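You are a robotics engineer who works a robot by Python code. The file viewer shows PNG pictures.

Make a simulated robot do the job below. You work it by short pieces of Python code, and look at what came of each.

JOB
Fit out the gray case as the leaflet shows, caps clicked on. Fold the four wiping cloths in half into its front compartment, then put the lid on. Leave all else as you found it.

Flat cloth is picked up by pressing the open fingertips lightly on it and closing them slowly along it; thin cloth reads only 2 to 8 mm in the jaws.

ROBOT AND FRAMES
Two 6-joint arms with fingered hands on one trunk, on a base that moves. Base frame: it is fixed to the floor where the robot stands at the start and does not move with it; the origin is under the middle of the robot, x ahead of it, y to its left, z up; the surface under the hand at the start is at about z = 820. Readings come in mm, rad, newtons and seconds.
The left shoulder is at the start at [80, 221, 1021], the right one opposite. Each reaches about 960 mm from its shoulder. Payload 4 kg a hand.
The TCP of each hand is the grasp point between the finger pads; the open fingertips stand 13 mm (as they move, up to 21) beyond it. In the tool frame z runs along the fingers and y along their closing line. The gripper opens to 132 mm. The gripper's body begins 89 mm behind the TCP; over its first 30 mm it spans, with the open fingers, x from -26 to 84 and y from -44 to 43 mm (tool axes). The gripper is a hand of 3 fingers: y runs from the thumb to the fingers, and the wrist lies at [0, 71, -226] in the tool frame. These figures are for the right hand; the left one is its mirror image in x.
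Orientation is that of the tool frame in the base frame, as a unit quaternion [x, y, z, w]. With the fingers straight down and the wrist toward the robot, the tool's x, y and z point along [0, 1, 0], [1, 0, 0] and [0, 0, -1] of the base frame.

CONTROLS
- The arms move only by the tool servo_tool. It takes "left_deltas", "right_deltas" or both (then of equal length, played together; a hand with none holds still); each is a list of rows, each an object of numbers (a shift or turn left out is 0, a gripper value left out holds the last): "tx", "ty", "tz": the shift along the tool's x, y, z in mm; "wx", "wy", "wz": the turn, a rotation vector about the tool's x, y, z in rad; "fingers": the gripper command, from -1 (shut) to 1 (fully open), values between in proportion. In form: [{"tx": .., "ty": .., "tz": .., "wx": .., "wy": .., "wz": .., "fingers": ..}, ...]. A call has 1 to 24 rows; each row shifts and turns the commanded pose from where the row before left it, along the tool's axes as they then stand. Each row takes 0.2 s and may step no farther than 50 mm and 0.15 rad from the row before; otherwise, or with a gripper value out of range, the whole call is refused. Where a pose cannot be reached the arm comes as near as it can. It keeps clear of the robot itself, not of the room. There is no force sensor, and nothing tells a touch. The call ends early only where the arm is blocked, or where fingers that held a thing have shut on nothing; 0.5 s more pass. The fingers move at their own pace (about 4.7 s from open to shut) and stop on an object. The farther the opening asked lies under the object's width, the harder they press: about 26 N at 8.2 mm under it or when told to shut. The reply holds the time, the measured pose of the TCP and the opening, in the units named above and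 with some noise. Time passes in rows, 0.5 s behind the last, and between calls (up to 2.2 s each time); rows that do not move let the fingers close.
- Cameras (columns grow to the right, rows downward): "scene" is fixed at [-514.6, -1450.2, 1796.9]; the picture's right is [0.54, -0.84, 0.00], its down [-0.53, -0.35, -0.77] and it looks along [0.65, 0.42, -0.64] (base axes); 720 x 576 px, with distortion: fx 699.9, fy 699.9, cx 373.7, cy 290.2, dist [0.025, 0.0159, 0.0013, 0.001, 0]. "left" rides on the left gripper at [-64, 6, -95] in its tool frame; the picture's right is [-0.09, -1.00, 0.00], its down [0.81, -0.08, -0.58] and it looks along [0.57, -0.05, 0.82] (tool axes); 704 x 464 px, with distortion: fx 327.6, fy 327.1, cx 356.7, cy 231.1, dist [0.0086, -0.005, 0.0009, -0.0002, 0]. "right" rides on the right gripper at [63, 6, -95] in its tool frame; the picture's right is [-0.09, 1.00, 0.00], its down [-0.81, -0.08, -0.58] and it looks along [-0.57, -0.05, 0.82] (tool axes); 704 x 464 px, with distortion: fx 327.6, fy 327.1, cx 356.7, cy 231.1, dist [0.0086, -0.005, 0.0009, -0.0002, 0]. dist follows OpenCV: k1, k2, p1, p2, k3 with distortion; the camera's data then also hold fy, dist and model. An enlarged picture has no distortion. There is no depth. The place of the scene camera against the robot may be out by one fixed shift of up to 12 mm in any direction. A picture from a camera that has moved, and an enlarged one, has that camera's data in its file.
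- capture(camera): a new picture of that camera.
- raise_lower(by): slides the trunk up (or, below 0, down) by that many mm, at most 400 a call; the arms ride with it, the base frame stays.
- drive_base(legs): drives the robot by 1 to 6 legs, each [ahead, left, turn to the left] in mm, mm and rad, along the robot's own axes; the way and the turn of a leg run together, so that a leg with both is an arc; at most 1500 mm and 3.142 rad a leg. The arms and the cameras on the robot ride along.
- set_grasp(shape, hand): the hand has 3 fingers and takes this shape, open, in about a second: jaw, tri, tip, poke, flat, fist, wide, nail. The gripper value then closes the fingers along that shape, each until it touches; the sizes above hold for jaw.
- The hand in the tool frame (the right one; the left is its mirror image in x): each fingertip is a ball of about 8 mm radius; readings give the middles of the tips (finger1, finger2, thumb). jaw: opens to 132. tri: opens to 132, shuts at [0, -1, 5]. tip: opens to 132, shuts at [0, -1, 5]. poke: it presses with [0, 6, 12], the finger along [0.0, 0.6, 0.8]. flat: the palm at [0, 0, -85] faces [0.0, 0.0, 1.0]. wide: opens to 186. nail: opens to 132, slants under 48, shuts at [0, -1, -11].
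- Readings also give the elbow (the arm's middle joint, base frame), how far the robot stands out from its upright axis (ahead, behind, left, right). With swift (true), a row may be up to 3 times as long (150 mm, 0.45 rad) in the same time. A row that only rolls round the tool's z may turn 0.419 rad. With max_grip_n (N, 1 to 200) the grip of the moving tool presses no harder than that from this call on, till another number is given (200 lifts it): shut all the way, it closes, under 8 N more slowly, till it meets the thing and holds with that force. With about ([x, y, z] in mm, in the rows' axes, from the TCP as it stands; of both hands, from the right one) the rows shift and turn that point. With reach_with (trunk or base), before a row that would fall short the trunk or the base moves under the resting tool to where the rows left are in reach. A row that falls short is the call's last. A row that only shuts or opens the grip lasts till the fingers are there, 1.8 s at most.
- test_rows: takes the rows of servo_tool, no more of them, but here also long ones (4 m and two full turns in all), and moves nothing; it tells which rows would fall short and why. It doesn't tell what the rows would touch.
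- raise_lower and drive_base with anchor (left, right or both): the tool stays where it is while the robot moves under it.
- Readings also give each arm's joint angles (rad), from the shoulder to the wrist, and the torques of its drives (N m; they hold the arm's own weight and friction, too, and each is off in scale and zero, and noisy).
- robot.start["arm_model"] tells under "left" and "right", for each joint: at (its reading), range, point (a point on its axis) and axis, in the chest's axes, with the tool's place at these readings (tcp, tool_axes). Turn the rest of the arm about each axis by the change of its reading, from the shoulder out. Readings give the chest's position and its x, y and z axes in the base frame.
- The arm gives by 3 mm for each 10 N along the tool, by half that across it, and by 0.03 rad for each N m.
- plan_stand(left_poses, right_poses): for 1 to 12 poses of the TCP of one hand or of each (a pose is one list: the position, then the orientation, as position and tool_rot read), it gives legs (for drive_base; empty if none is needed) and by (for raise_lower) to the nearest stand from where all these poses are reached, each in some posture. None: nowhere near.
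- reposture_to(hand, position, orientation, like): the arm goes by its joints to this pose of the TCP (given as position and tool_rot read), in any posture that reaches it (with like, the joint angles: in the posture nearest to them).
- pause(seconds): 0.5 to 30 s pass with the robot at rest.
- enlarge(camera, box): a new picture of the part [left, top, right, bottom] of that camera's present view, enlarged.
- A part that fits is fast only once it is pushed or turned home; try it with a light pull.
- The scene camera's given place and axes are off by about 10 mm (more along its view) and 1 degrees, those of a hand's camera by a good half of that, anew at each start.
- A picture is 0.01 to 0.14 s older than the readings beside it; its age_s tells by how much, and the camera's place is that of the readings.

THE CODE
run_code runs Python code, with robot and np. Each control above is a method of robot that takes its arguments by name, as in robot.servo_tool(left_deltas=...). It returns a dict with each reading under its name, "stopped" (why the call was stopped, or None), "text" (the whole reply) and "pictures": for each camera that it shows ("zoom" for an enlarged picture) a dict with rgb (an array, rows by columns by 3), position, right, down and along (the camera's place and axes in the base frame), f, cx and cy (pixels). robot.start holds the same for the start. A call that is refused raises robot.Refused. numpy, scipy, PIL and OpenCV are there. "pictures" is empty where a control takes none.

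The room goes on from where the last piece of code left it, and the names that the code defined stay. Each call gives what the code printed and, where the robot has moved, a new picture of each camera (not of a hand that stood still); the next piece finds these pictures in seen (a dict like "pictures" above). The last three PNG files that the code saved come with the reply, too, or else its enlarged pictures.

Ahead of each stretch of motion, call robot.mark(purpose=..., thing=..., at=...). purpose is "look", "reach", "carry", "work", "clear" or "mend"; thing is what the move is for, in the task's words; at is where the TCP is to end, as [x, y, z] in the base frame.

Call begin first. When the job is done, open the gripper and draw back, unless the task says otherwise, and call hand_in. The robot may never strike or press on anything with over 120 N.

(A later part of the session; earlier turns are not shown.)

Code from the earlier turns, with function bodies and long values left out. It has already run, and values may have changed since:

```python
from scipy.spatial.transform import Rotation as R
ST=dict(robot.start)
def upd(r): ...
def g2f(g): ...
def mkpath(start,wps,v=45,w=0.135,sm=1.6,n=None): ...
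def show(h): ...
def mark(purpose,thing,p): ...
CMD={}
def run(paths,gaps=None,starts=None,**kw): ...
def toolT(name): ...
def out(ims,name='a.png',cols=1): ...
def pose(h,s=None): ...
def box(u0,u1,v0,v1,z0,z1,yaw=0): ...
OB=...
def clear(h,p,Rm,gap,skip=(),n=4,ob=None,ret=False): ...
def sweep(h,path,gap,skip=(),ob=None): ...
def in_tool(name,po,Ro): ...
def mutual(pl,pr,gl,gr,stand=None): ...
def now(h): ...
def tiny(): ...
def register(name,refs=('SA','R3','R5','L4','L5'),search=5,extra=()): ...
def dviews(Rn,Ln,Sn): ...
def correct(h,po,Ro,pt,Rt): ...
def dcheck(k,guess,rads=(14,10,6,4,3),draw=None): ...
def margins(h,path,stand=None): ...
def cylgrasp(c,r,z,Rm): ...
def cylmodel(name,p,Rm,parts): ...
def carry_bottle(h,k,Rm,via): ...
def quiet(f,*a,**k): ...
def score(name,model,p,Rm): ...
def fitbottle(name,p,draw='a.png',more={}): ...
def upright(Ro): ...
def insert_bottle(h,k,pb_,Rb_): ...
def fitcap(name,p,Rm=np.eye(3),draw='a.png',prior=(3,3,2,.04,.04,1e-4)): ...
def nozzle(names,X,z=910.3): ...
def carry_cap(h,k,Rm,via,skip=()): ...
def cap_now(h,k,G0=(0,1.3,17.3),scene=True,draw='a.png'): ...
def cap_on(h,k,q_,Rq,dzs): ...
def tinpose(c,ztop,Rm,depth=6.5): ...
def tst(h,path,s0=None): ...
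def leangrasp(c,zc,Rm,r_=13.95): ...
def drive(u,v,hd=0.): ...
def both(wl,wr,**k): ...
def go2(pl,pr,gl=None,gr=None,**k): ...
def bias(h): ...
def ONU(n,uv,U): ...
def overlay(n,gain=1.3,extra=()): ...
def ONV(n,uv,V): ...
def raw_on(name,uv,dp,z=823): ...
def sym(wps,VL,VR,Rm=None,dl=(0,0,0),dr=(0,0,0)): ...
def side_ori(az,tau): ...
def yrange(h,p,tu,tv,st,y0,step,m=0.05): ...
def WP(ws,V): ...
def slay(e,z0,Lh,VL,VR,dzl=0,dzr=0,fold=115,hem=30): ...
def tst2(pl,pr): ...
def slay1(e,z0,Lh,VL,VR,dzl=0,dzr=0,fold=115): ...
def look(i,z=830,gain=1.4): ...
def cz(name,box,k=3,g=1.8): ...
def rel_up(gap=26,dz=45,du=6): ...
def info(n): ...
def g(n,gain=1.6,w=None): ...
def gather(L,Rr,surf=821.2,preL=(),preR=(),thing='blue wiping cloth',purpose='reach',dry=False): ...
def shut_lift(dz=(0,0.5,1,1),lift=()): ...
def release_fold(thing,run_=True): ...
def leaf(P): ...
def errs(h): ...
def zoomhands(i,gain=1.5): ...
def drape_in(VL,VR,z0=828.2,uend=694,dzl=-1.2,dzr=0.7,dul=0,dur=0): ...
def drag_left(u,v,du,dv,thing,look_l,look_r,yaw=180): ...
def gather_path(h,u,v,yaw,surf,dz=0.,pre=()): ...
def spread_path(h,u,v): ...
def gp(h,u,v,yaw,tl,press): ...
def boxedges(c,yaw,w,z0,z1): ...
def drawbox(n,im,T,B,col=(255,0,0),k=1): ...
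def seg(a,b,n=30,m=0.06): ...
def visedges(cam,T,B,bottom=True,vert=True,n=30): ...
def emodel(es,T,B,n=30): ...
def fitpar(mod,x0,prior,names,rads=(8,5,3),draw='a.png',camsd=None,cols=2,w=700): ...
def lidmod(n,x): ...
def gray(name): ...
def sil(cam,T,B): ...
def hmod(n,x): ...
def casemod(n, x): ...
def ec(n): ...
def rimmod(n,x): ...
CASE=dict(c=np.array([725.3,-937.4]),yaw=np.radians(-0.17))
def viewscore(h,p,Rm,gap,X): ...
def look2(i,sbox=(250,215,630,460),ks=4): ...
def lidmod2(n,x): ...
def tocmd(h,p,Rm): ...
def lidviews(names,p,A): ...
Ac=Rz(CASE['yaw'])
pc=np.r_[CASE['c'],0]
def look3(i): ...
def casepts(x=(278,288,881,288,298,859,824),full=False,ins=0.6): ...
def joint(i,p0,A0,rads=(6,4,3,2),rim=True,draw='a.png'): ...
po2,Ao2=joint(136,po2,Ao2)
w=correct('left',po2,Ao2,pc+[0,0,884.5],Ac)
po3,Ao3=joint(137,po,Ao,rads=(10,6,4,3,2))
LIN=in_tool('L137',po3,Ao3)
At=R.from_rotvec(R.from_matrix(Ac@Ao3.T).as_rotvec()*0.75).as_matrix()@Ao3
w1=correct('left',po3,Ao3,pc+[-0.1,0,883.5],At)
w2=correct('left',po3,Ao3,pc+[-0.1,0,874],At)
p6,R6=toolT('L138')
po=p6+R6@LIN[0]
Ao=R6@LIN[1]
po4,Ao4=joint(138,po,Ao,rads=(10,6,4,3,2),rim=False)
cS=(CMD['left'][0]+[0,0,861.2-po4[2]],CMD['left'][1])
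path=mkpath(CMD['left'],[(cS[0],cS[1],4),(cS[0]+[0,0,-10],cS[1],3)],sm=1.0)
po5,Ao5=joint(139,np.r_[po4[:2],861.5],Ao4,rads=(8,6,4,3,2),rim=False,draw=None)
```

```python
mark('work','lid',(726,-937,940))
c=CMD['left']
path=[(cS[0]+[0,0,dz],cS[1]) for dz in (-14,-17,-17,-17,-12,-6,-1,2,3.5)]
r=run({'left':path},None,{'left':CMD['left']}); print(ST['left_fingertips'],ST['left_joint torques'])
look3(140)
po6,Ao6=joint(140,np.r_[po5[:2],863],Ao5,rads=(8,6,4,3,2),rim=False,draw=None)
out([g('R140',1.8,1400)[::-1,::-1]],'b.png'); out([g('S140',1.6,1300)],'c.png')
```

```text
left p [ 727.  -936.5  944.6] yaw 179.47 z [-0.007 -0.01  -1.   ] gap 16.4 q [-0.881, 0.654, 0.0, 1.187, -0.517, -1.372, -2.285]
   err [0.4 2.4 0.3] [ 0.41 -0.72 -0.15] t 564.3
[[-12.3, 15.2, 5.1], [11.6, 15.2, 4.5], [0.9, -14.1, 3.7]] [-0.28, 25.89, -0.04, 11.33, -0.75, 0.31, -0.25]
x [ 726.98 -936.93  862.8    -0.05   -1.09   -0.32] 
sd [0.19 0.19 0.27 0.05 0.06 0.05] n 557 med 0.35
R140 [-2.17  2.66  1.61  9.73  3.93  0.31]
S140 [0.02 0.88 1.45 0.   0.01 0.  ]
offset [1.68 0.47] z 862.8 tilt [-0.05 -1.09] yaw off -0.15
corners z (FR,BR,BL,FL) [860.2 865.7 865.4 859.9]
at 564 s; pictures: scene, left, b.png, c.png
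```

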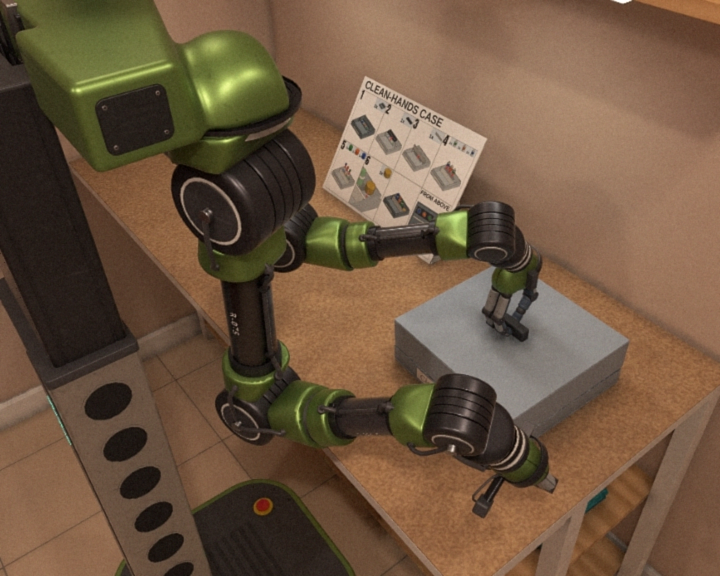

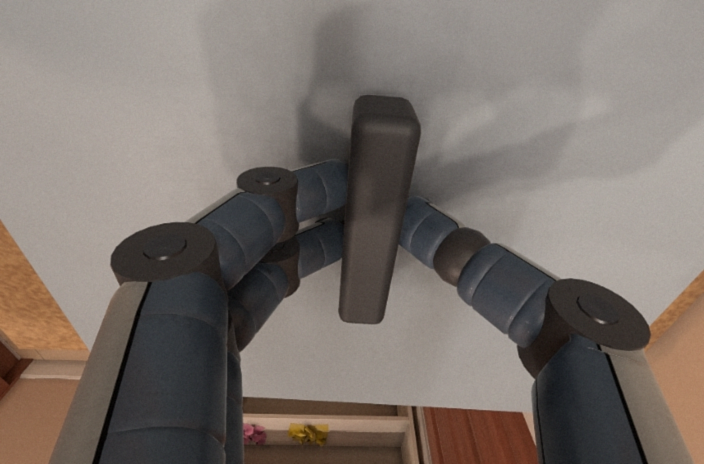

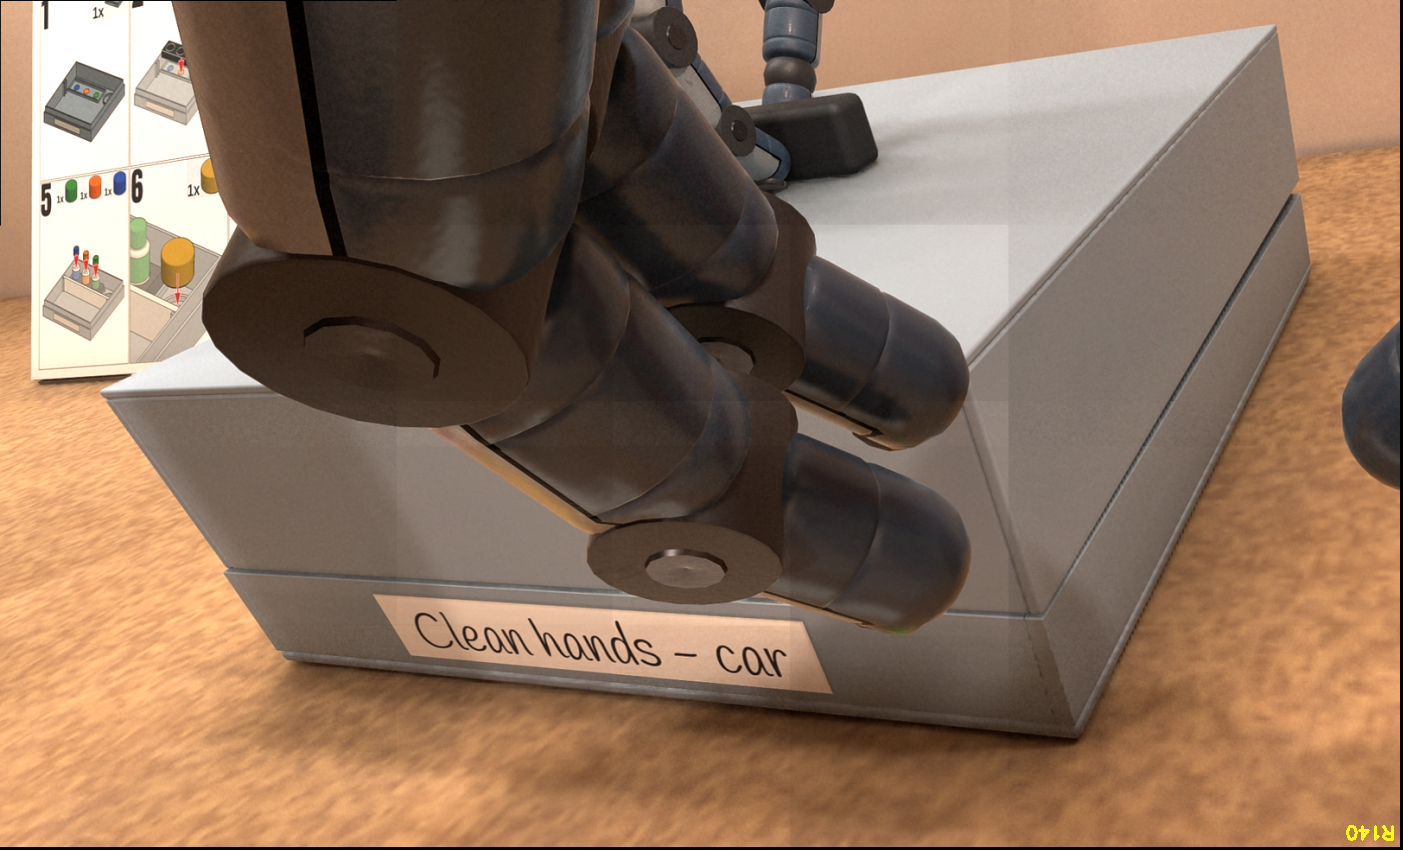

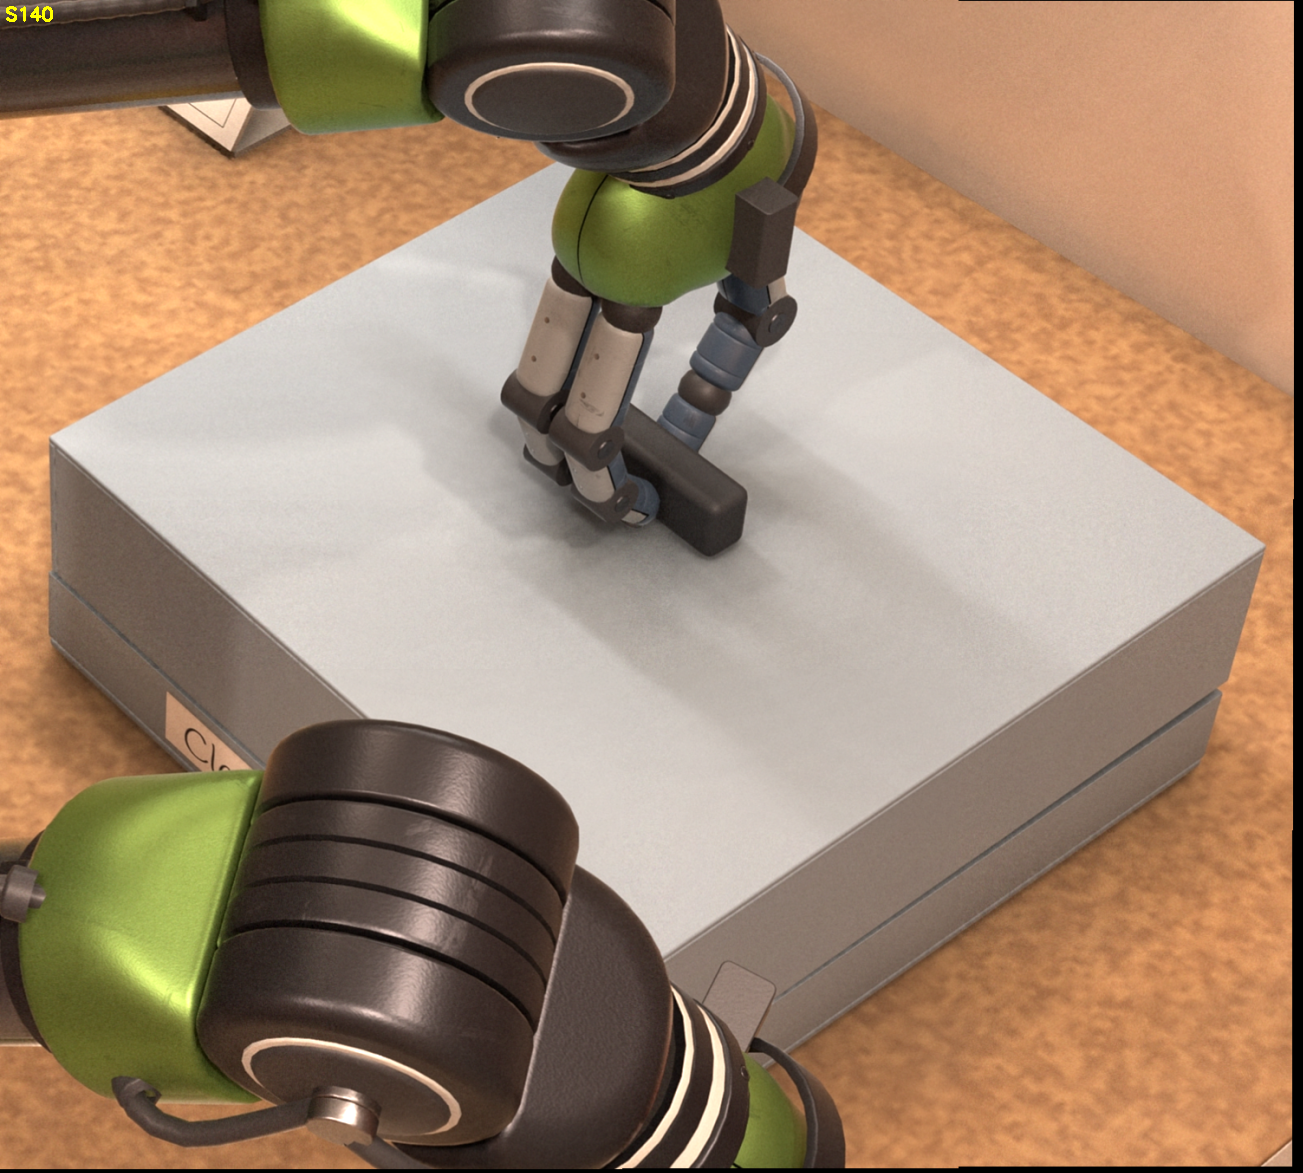

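```python
mark('carry','lid',(726,-937,941))
path=[(cS[0]+[-0.7,-0.1,1.2],cS[1]),(cS[0]+[-0.9,-0.1,-1.0],cS[1])]
r=run({'left':path},None,{'left':CMD['left']}); print(ST['left_fingertips'],ST['left_joint torques'])
look3(141)
po7,Ao7=joint(141,np.r_[CASE['c'],861.3],Ac,rads=(4,3,2),rim=False,draw=None)
out([g('R141',1.8,1400)[::-1,::-1]],'b.png'); out([g('S141',1.6,1300)],'c.png')
```

```text
left p [ 725.9 -937.   941.7] yaw 179.47 z [-0.007 -0.01  -1.   ] gap 16.3 q [-0.883, 0.653, 0.0, 1.182, -0.517, -1.367, -2.279]
   err [0.2 2.  1.9] [ 0.41 -0.72 -0.15] t 565.0
[[-12.3, 15.2, 5.1], [11.6, 15.2, 4.5], [0.9, -14.1, 3.7]] [-0.59, 24.39, -0.06, 10.59, -0.41, 0.39, -0.12]
x [ 724.13 -937.72  861.98   -0.04    0.05   -0.22] 
sd [0.2  0.19 0.28 0.05 0.07 0.05] n 522 med 0.31
R141 [ 0.15  1.49  0.41  4.61 -0.1  -1.06]
S141 [ 0.03 -0.11  0.24  0.12 -0.01 -0.01]
offset [-1.17 -0.32] z 861.98 tilt [-0.04  0.05] yaw off -0.05
corners z (FR,BR,BL,FL) [862.2 862.  861.7 862. ]
at 565 s; pictures: scene, b.png, c.png
```

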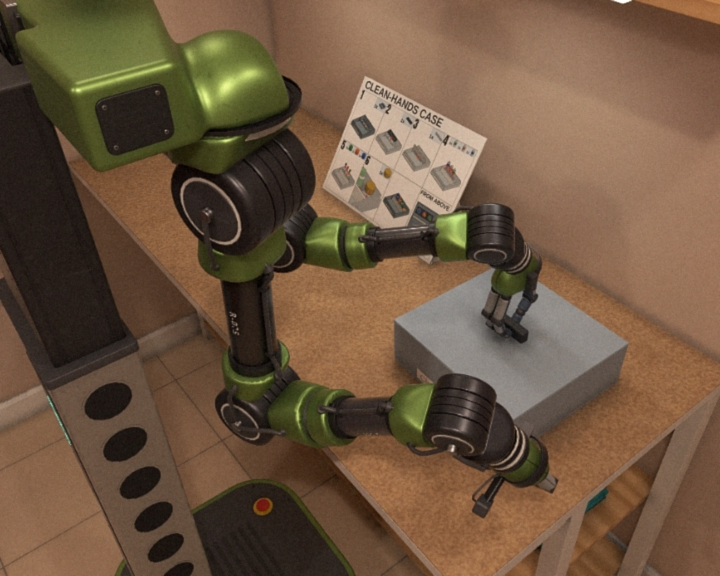

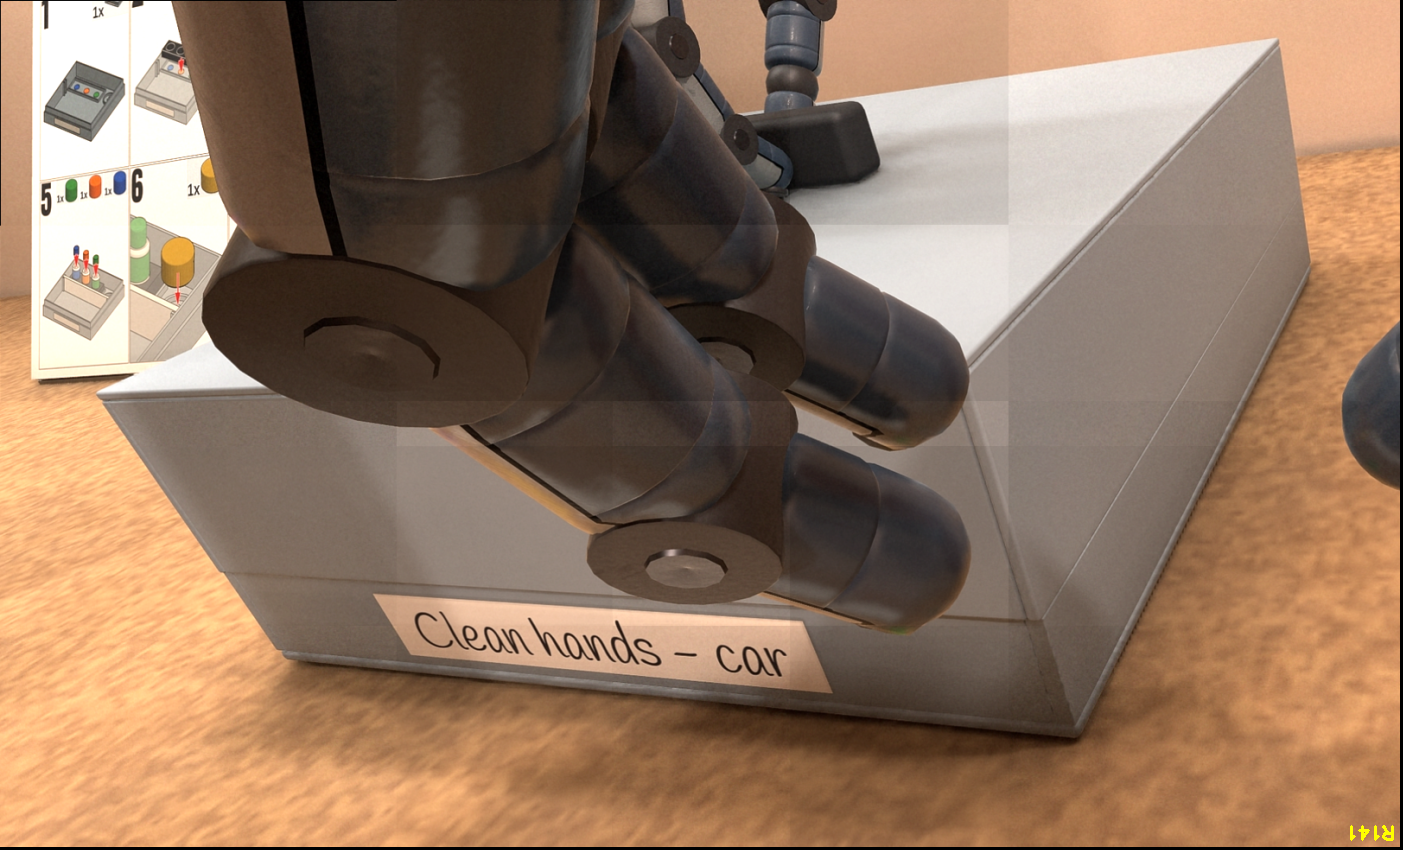

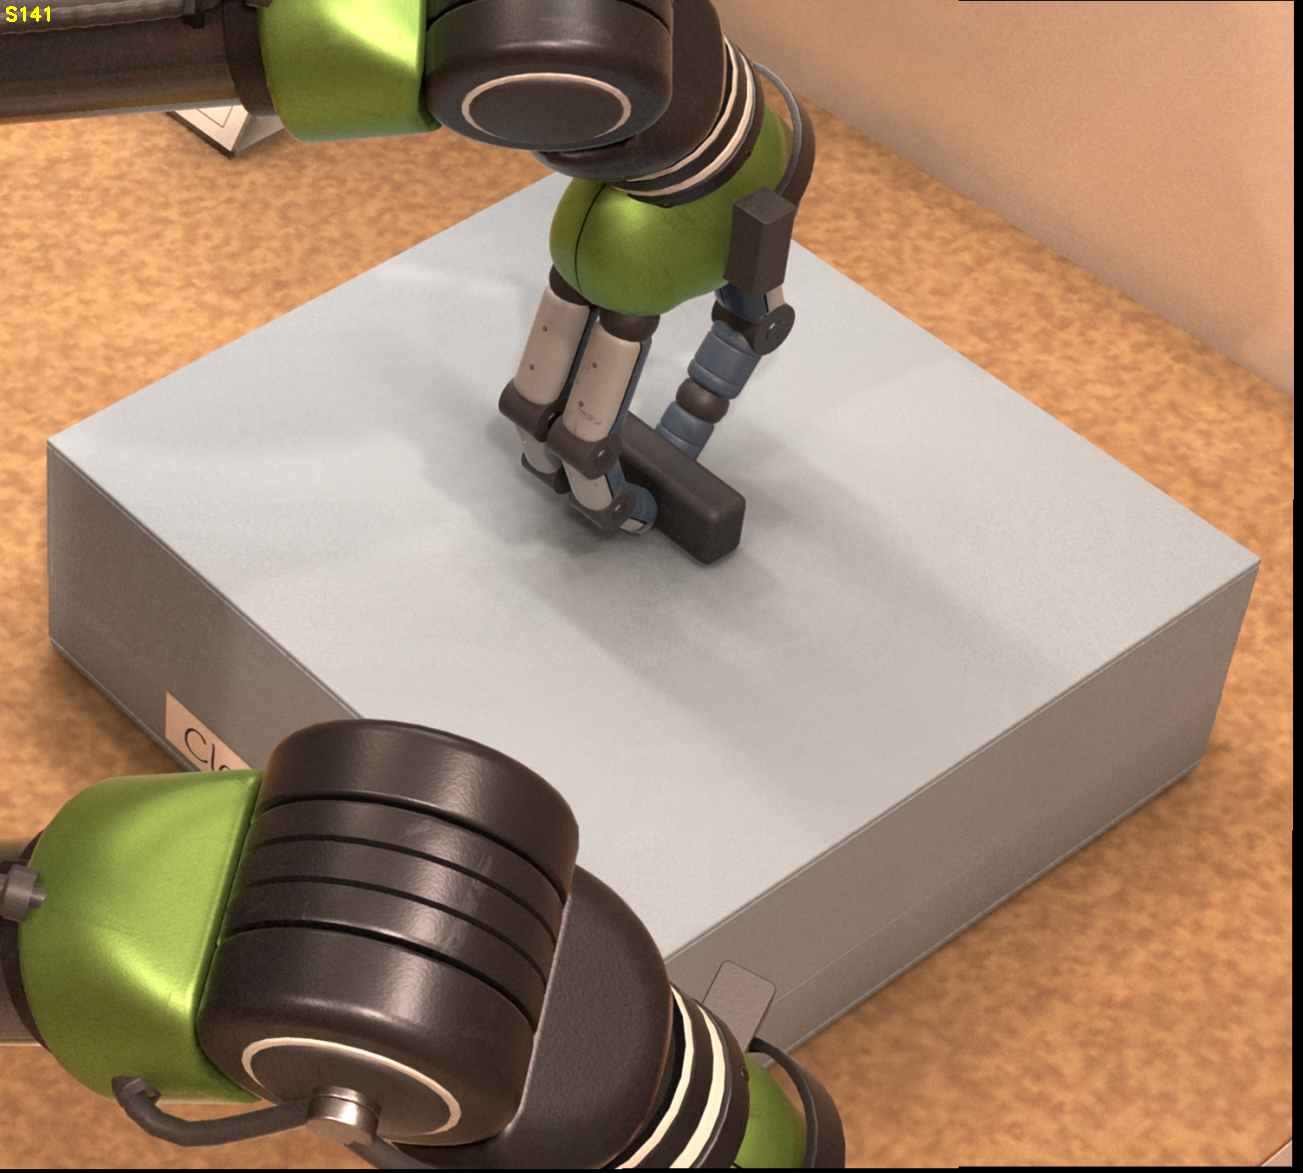

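```python
c=CMD['left']; pend=np.array([560,-740,1020.])
path=mkpath(c,[(c[0]+[0,0,52],c[1],22),(pend,c[1],40)],sm=1.6)
OB['lid']=box(581.3,869.3,-1086.4,-788.4,861,927.6); OB['handle']=box(716,734.5,-977.5,-897.5,927,952)
print(tst('left',path),margins('left',path),len(path)); sweep('left',path[1:],44); mutual(path,[CMD['right']],60,41)
mark('clear','lid',pend)
r=upd(robot.servo_tool(left_deltas=[dict(fingers=g2f(42))])); show('left')
if ST['left_finger_gap']>34:
    r=run({'left':path},{'left':[42,42,46]+list(np.linspace(50,75,len(path)-3))},{'left':CMD['left']})
look3(142)
out([g('R142',1.8,1400)[::-1,::-1]],'b.png'); out([g('S142',1.6,1300)],'c.png'); out([g('L142',1.5)],'a.png')
```

```text
(True, 'every row is in reach') 0.15 11
left clearance [(13.7, 'handle', 'f20.0', 0), (22.9, 'lid', 'th0.0', 0), (51.4, 'gbn', 'th0.0', 0), (59.6, 'obn', 'th0.0', 0), (66.4, 'gb', 'th0.0', 0), (72.5, 'ob', 'th0.0', 0)]
mutual (157.4, 'elbow', 'upper', 2)
left p [ 725.5 -936.6  941.3] yaw 179.47 z [-0.003 -0.01  -1.   ] gap 44.3 q [-0.883, 0.651, 0.0, 1.183, -0.52, -1.365, -2.279]
left p [ 558.7 -738.2 1019.7] yaw 179.47 z [-0.004 -0.012 -1.   ] gap 74.6 q [-0.892, 0.105, 0.0, 2.283, -0.534, -1.852, -2.548]
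   err [-1.3  1.8 -0.3] [ 0.28 -0.91 -0.15] t 569.4
at 569 s; pictures: scene, left, b.png, c.png, a.png
```

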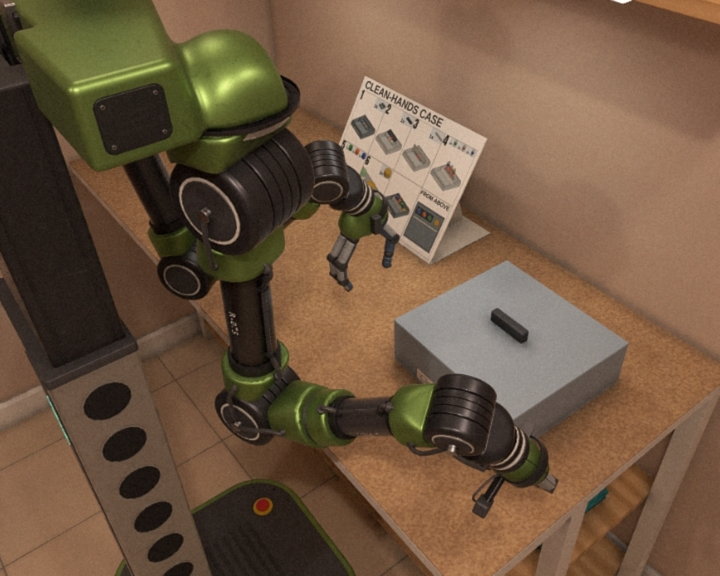

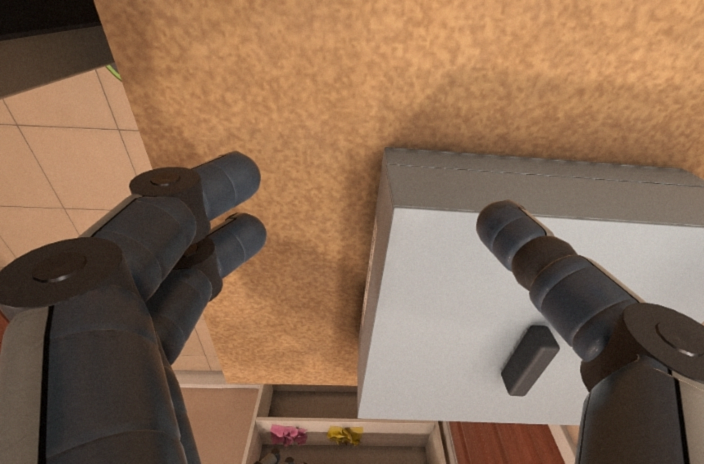

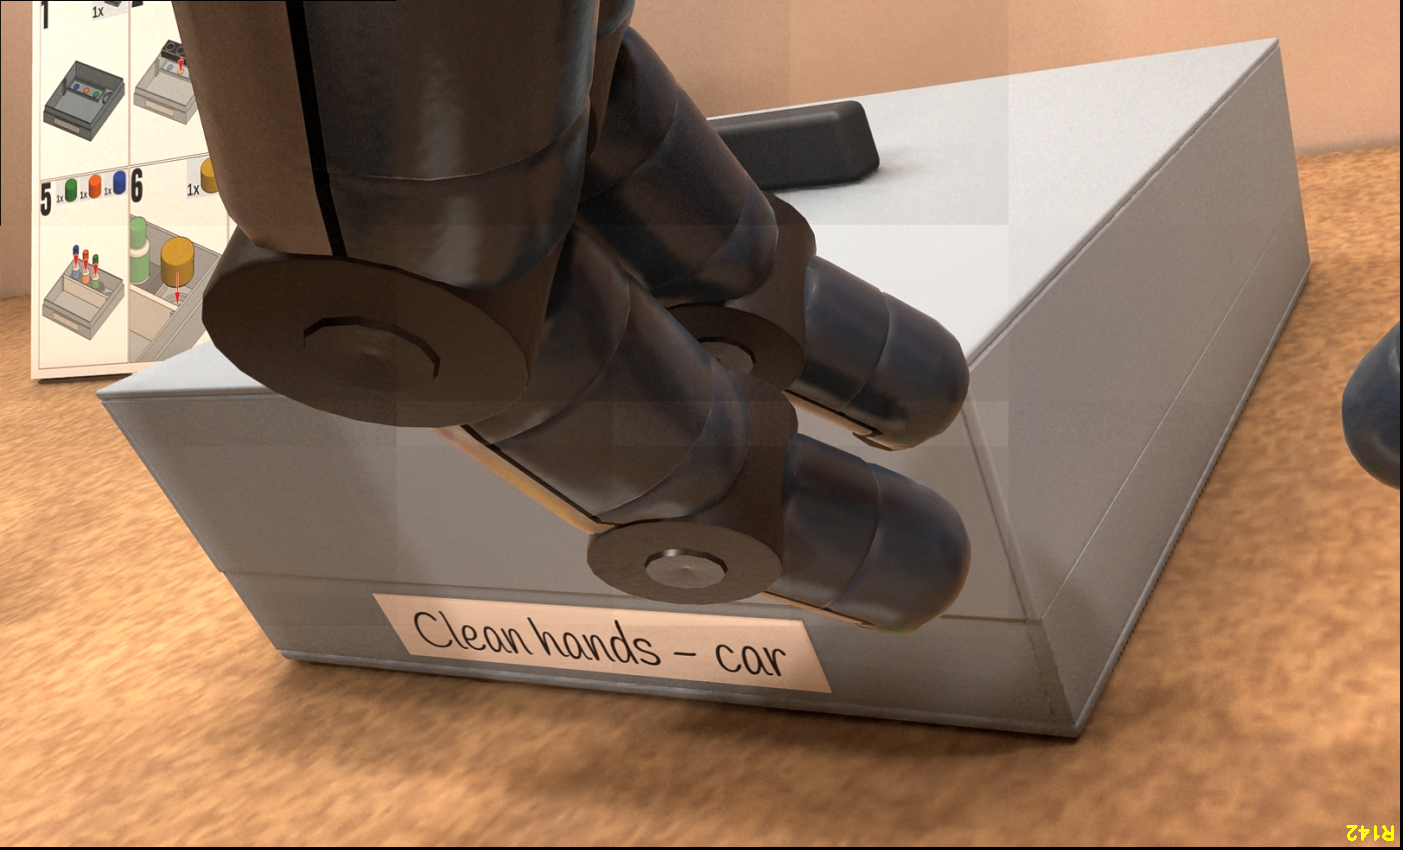

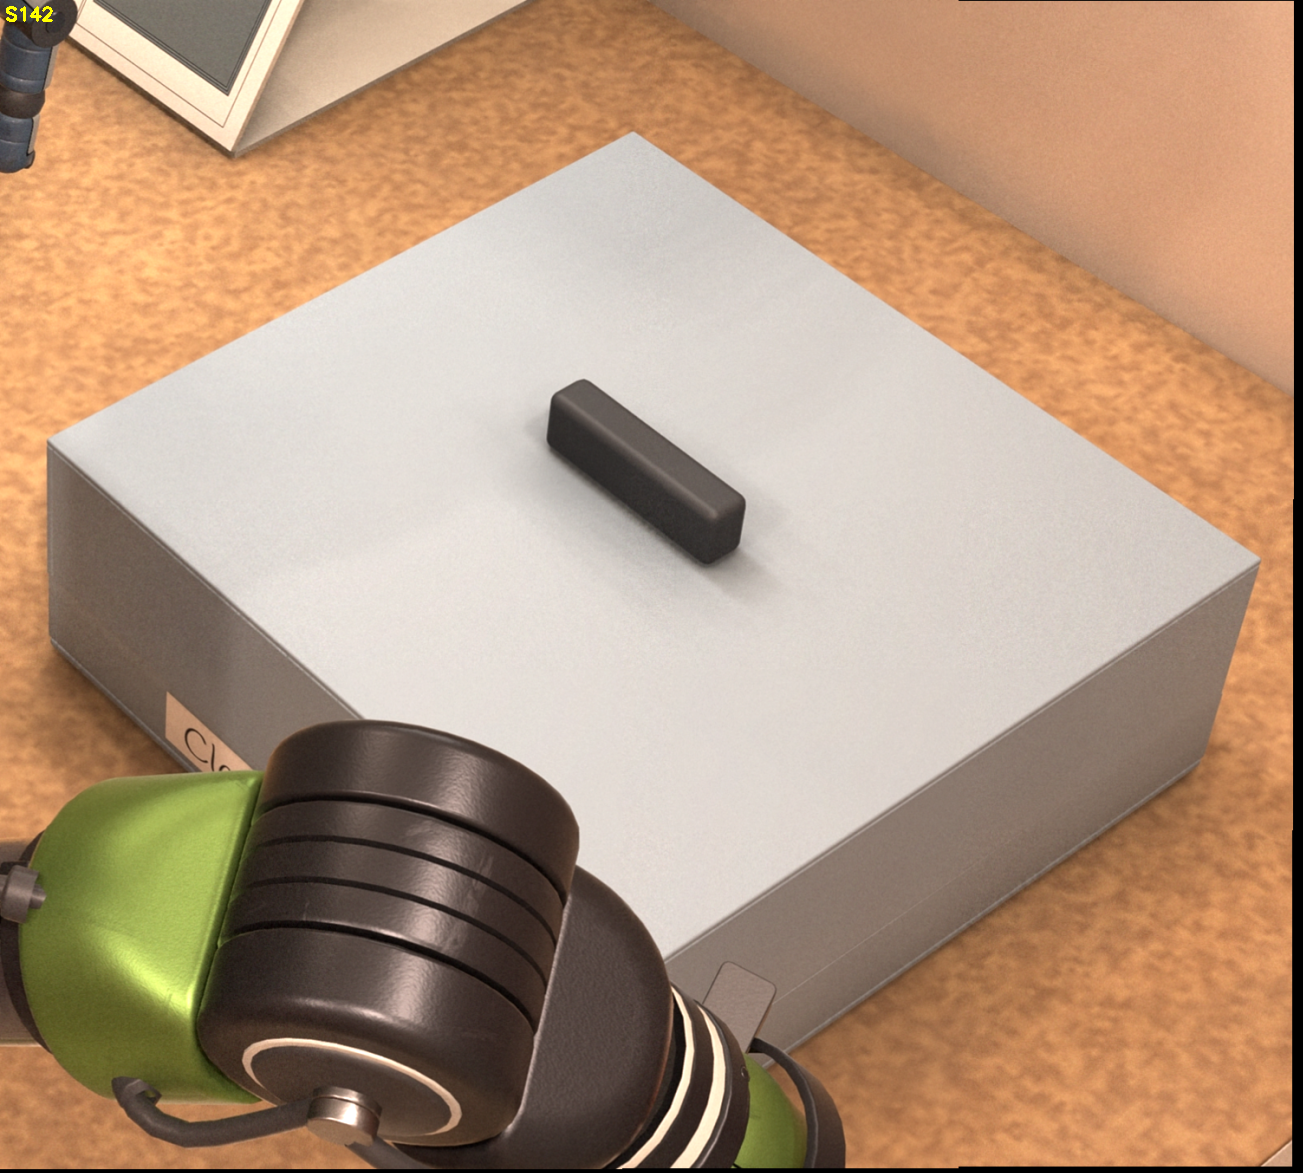

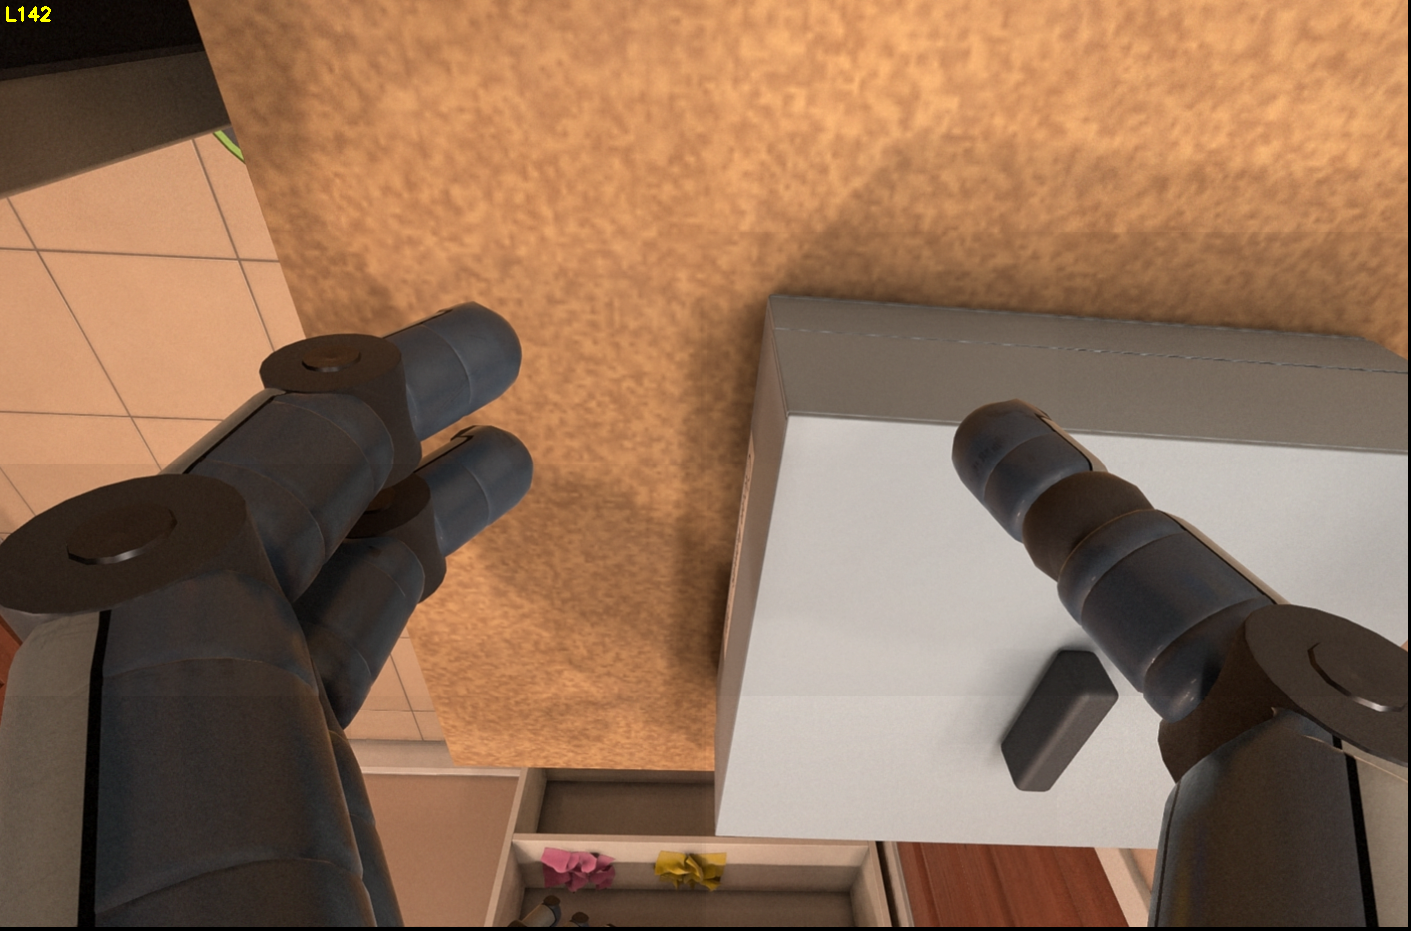

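```python
for h in ('left','right'): print(h,clear(h,*pose(h),ST[h+'_finger_gap'],n=2),ST[h+'_finger_gap'])
a=np.asarray(robot.start['pictures']['scene']['rgb']).astype(np.uint8); b=np.asarray(robot.capture(camera='scene')['pictures']['scene']['rgb']).astype(np.uint8)
out([a,b],'a.png',2)
```

```text
left [(92.0, 'lid', 'th0.0'), (136.4, 'wL', 'th0.0')] 74.6
right [(90.2, 'lid', 'f20.0'), (120.2, 'wF', 'f20.0')] 40.8
at 569 s; pictures: a.png
```

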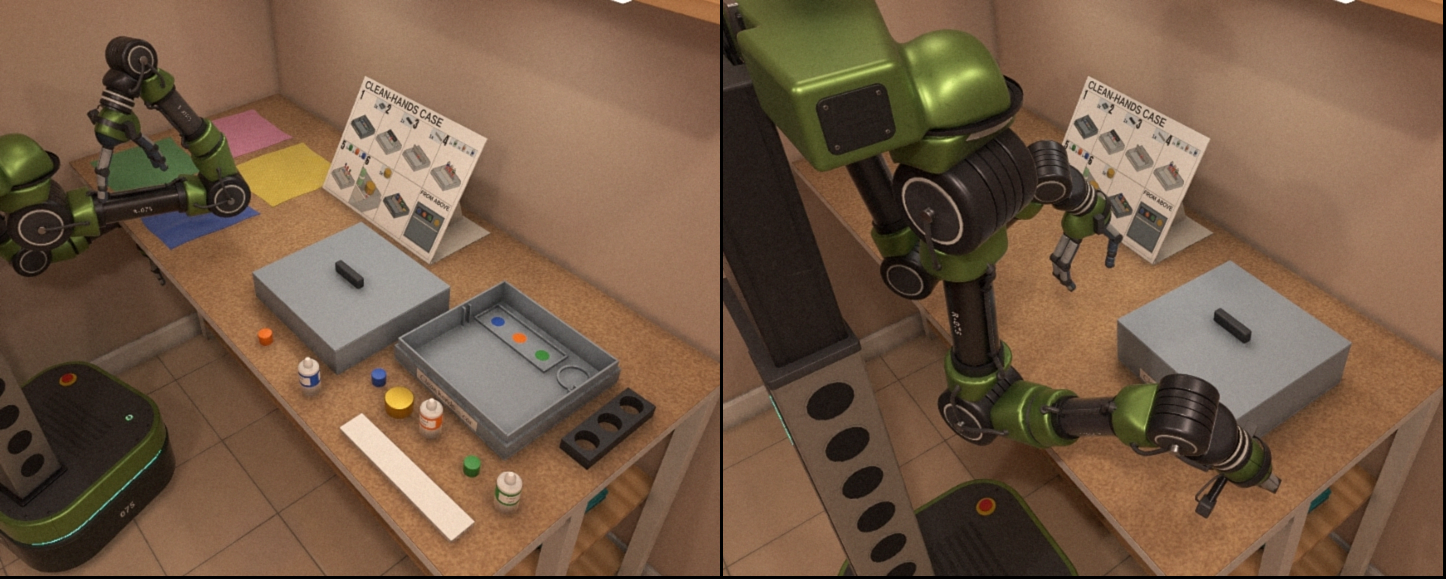

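Request:
hand_in()

```text
Handed in.
```

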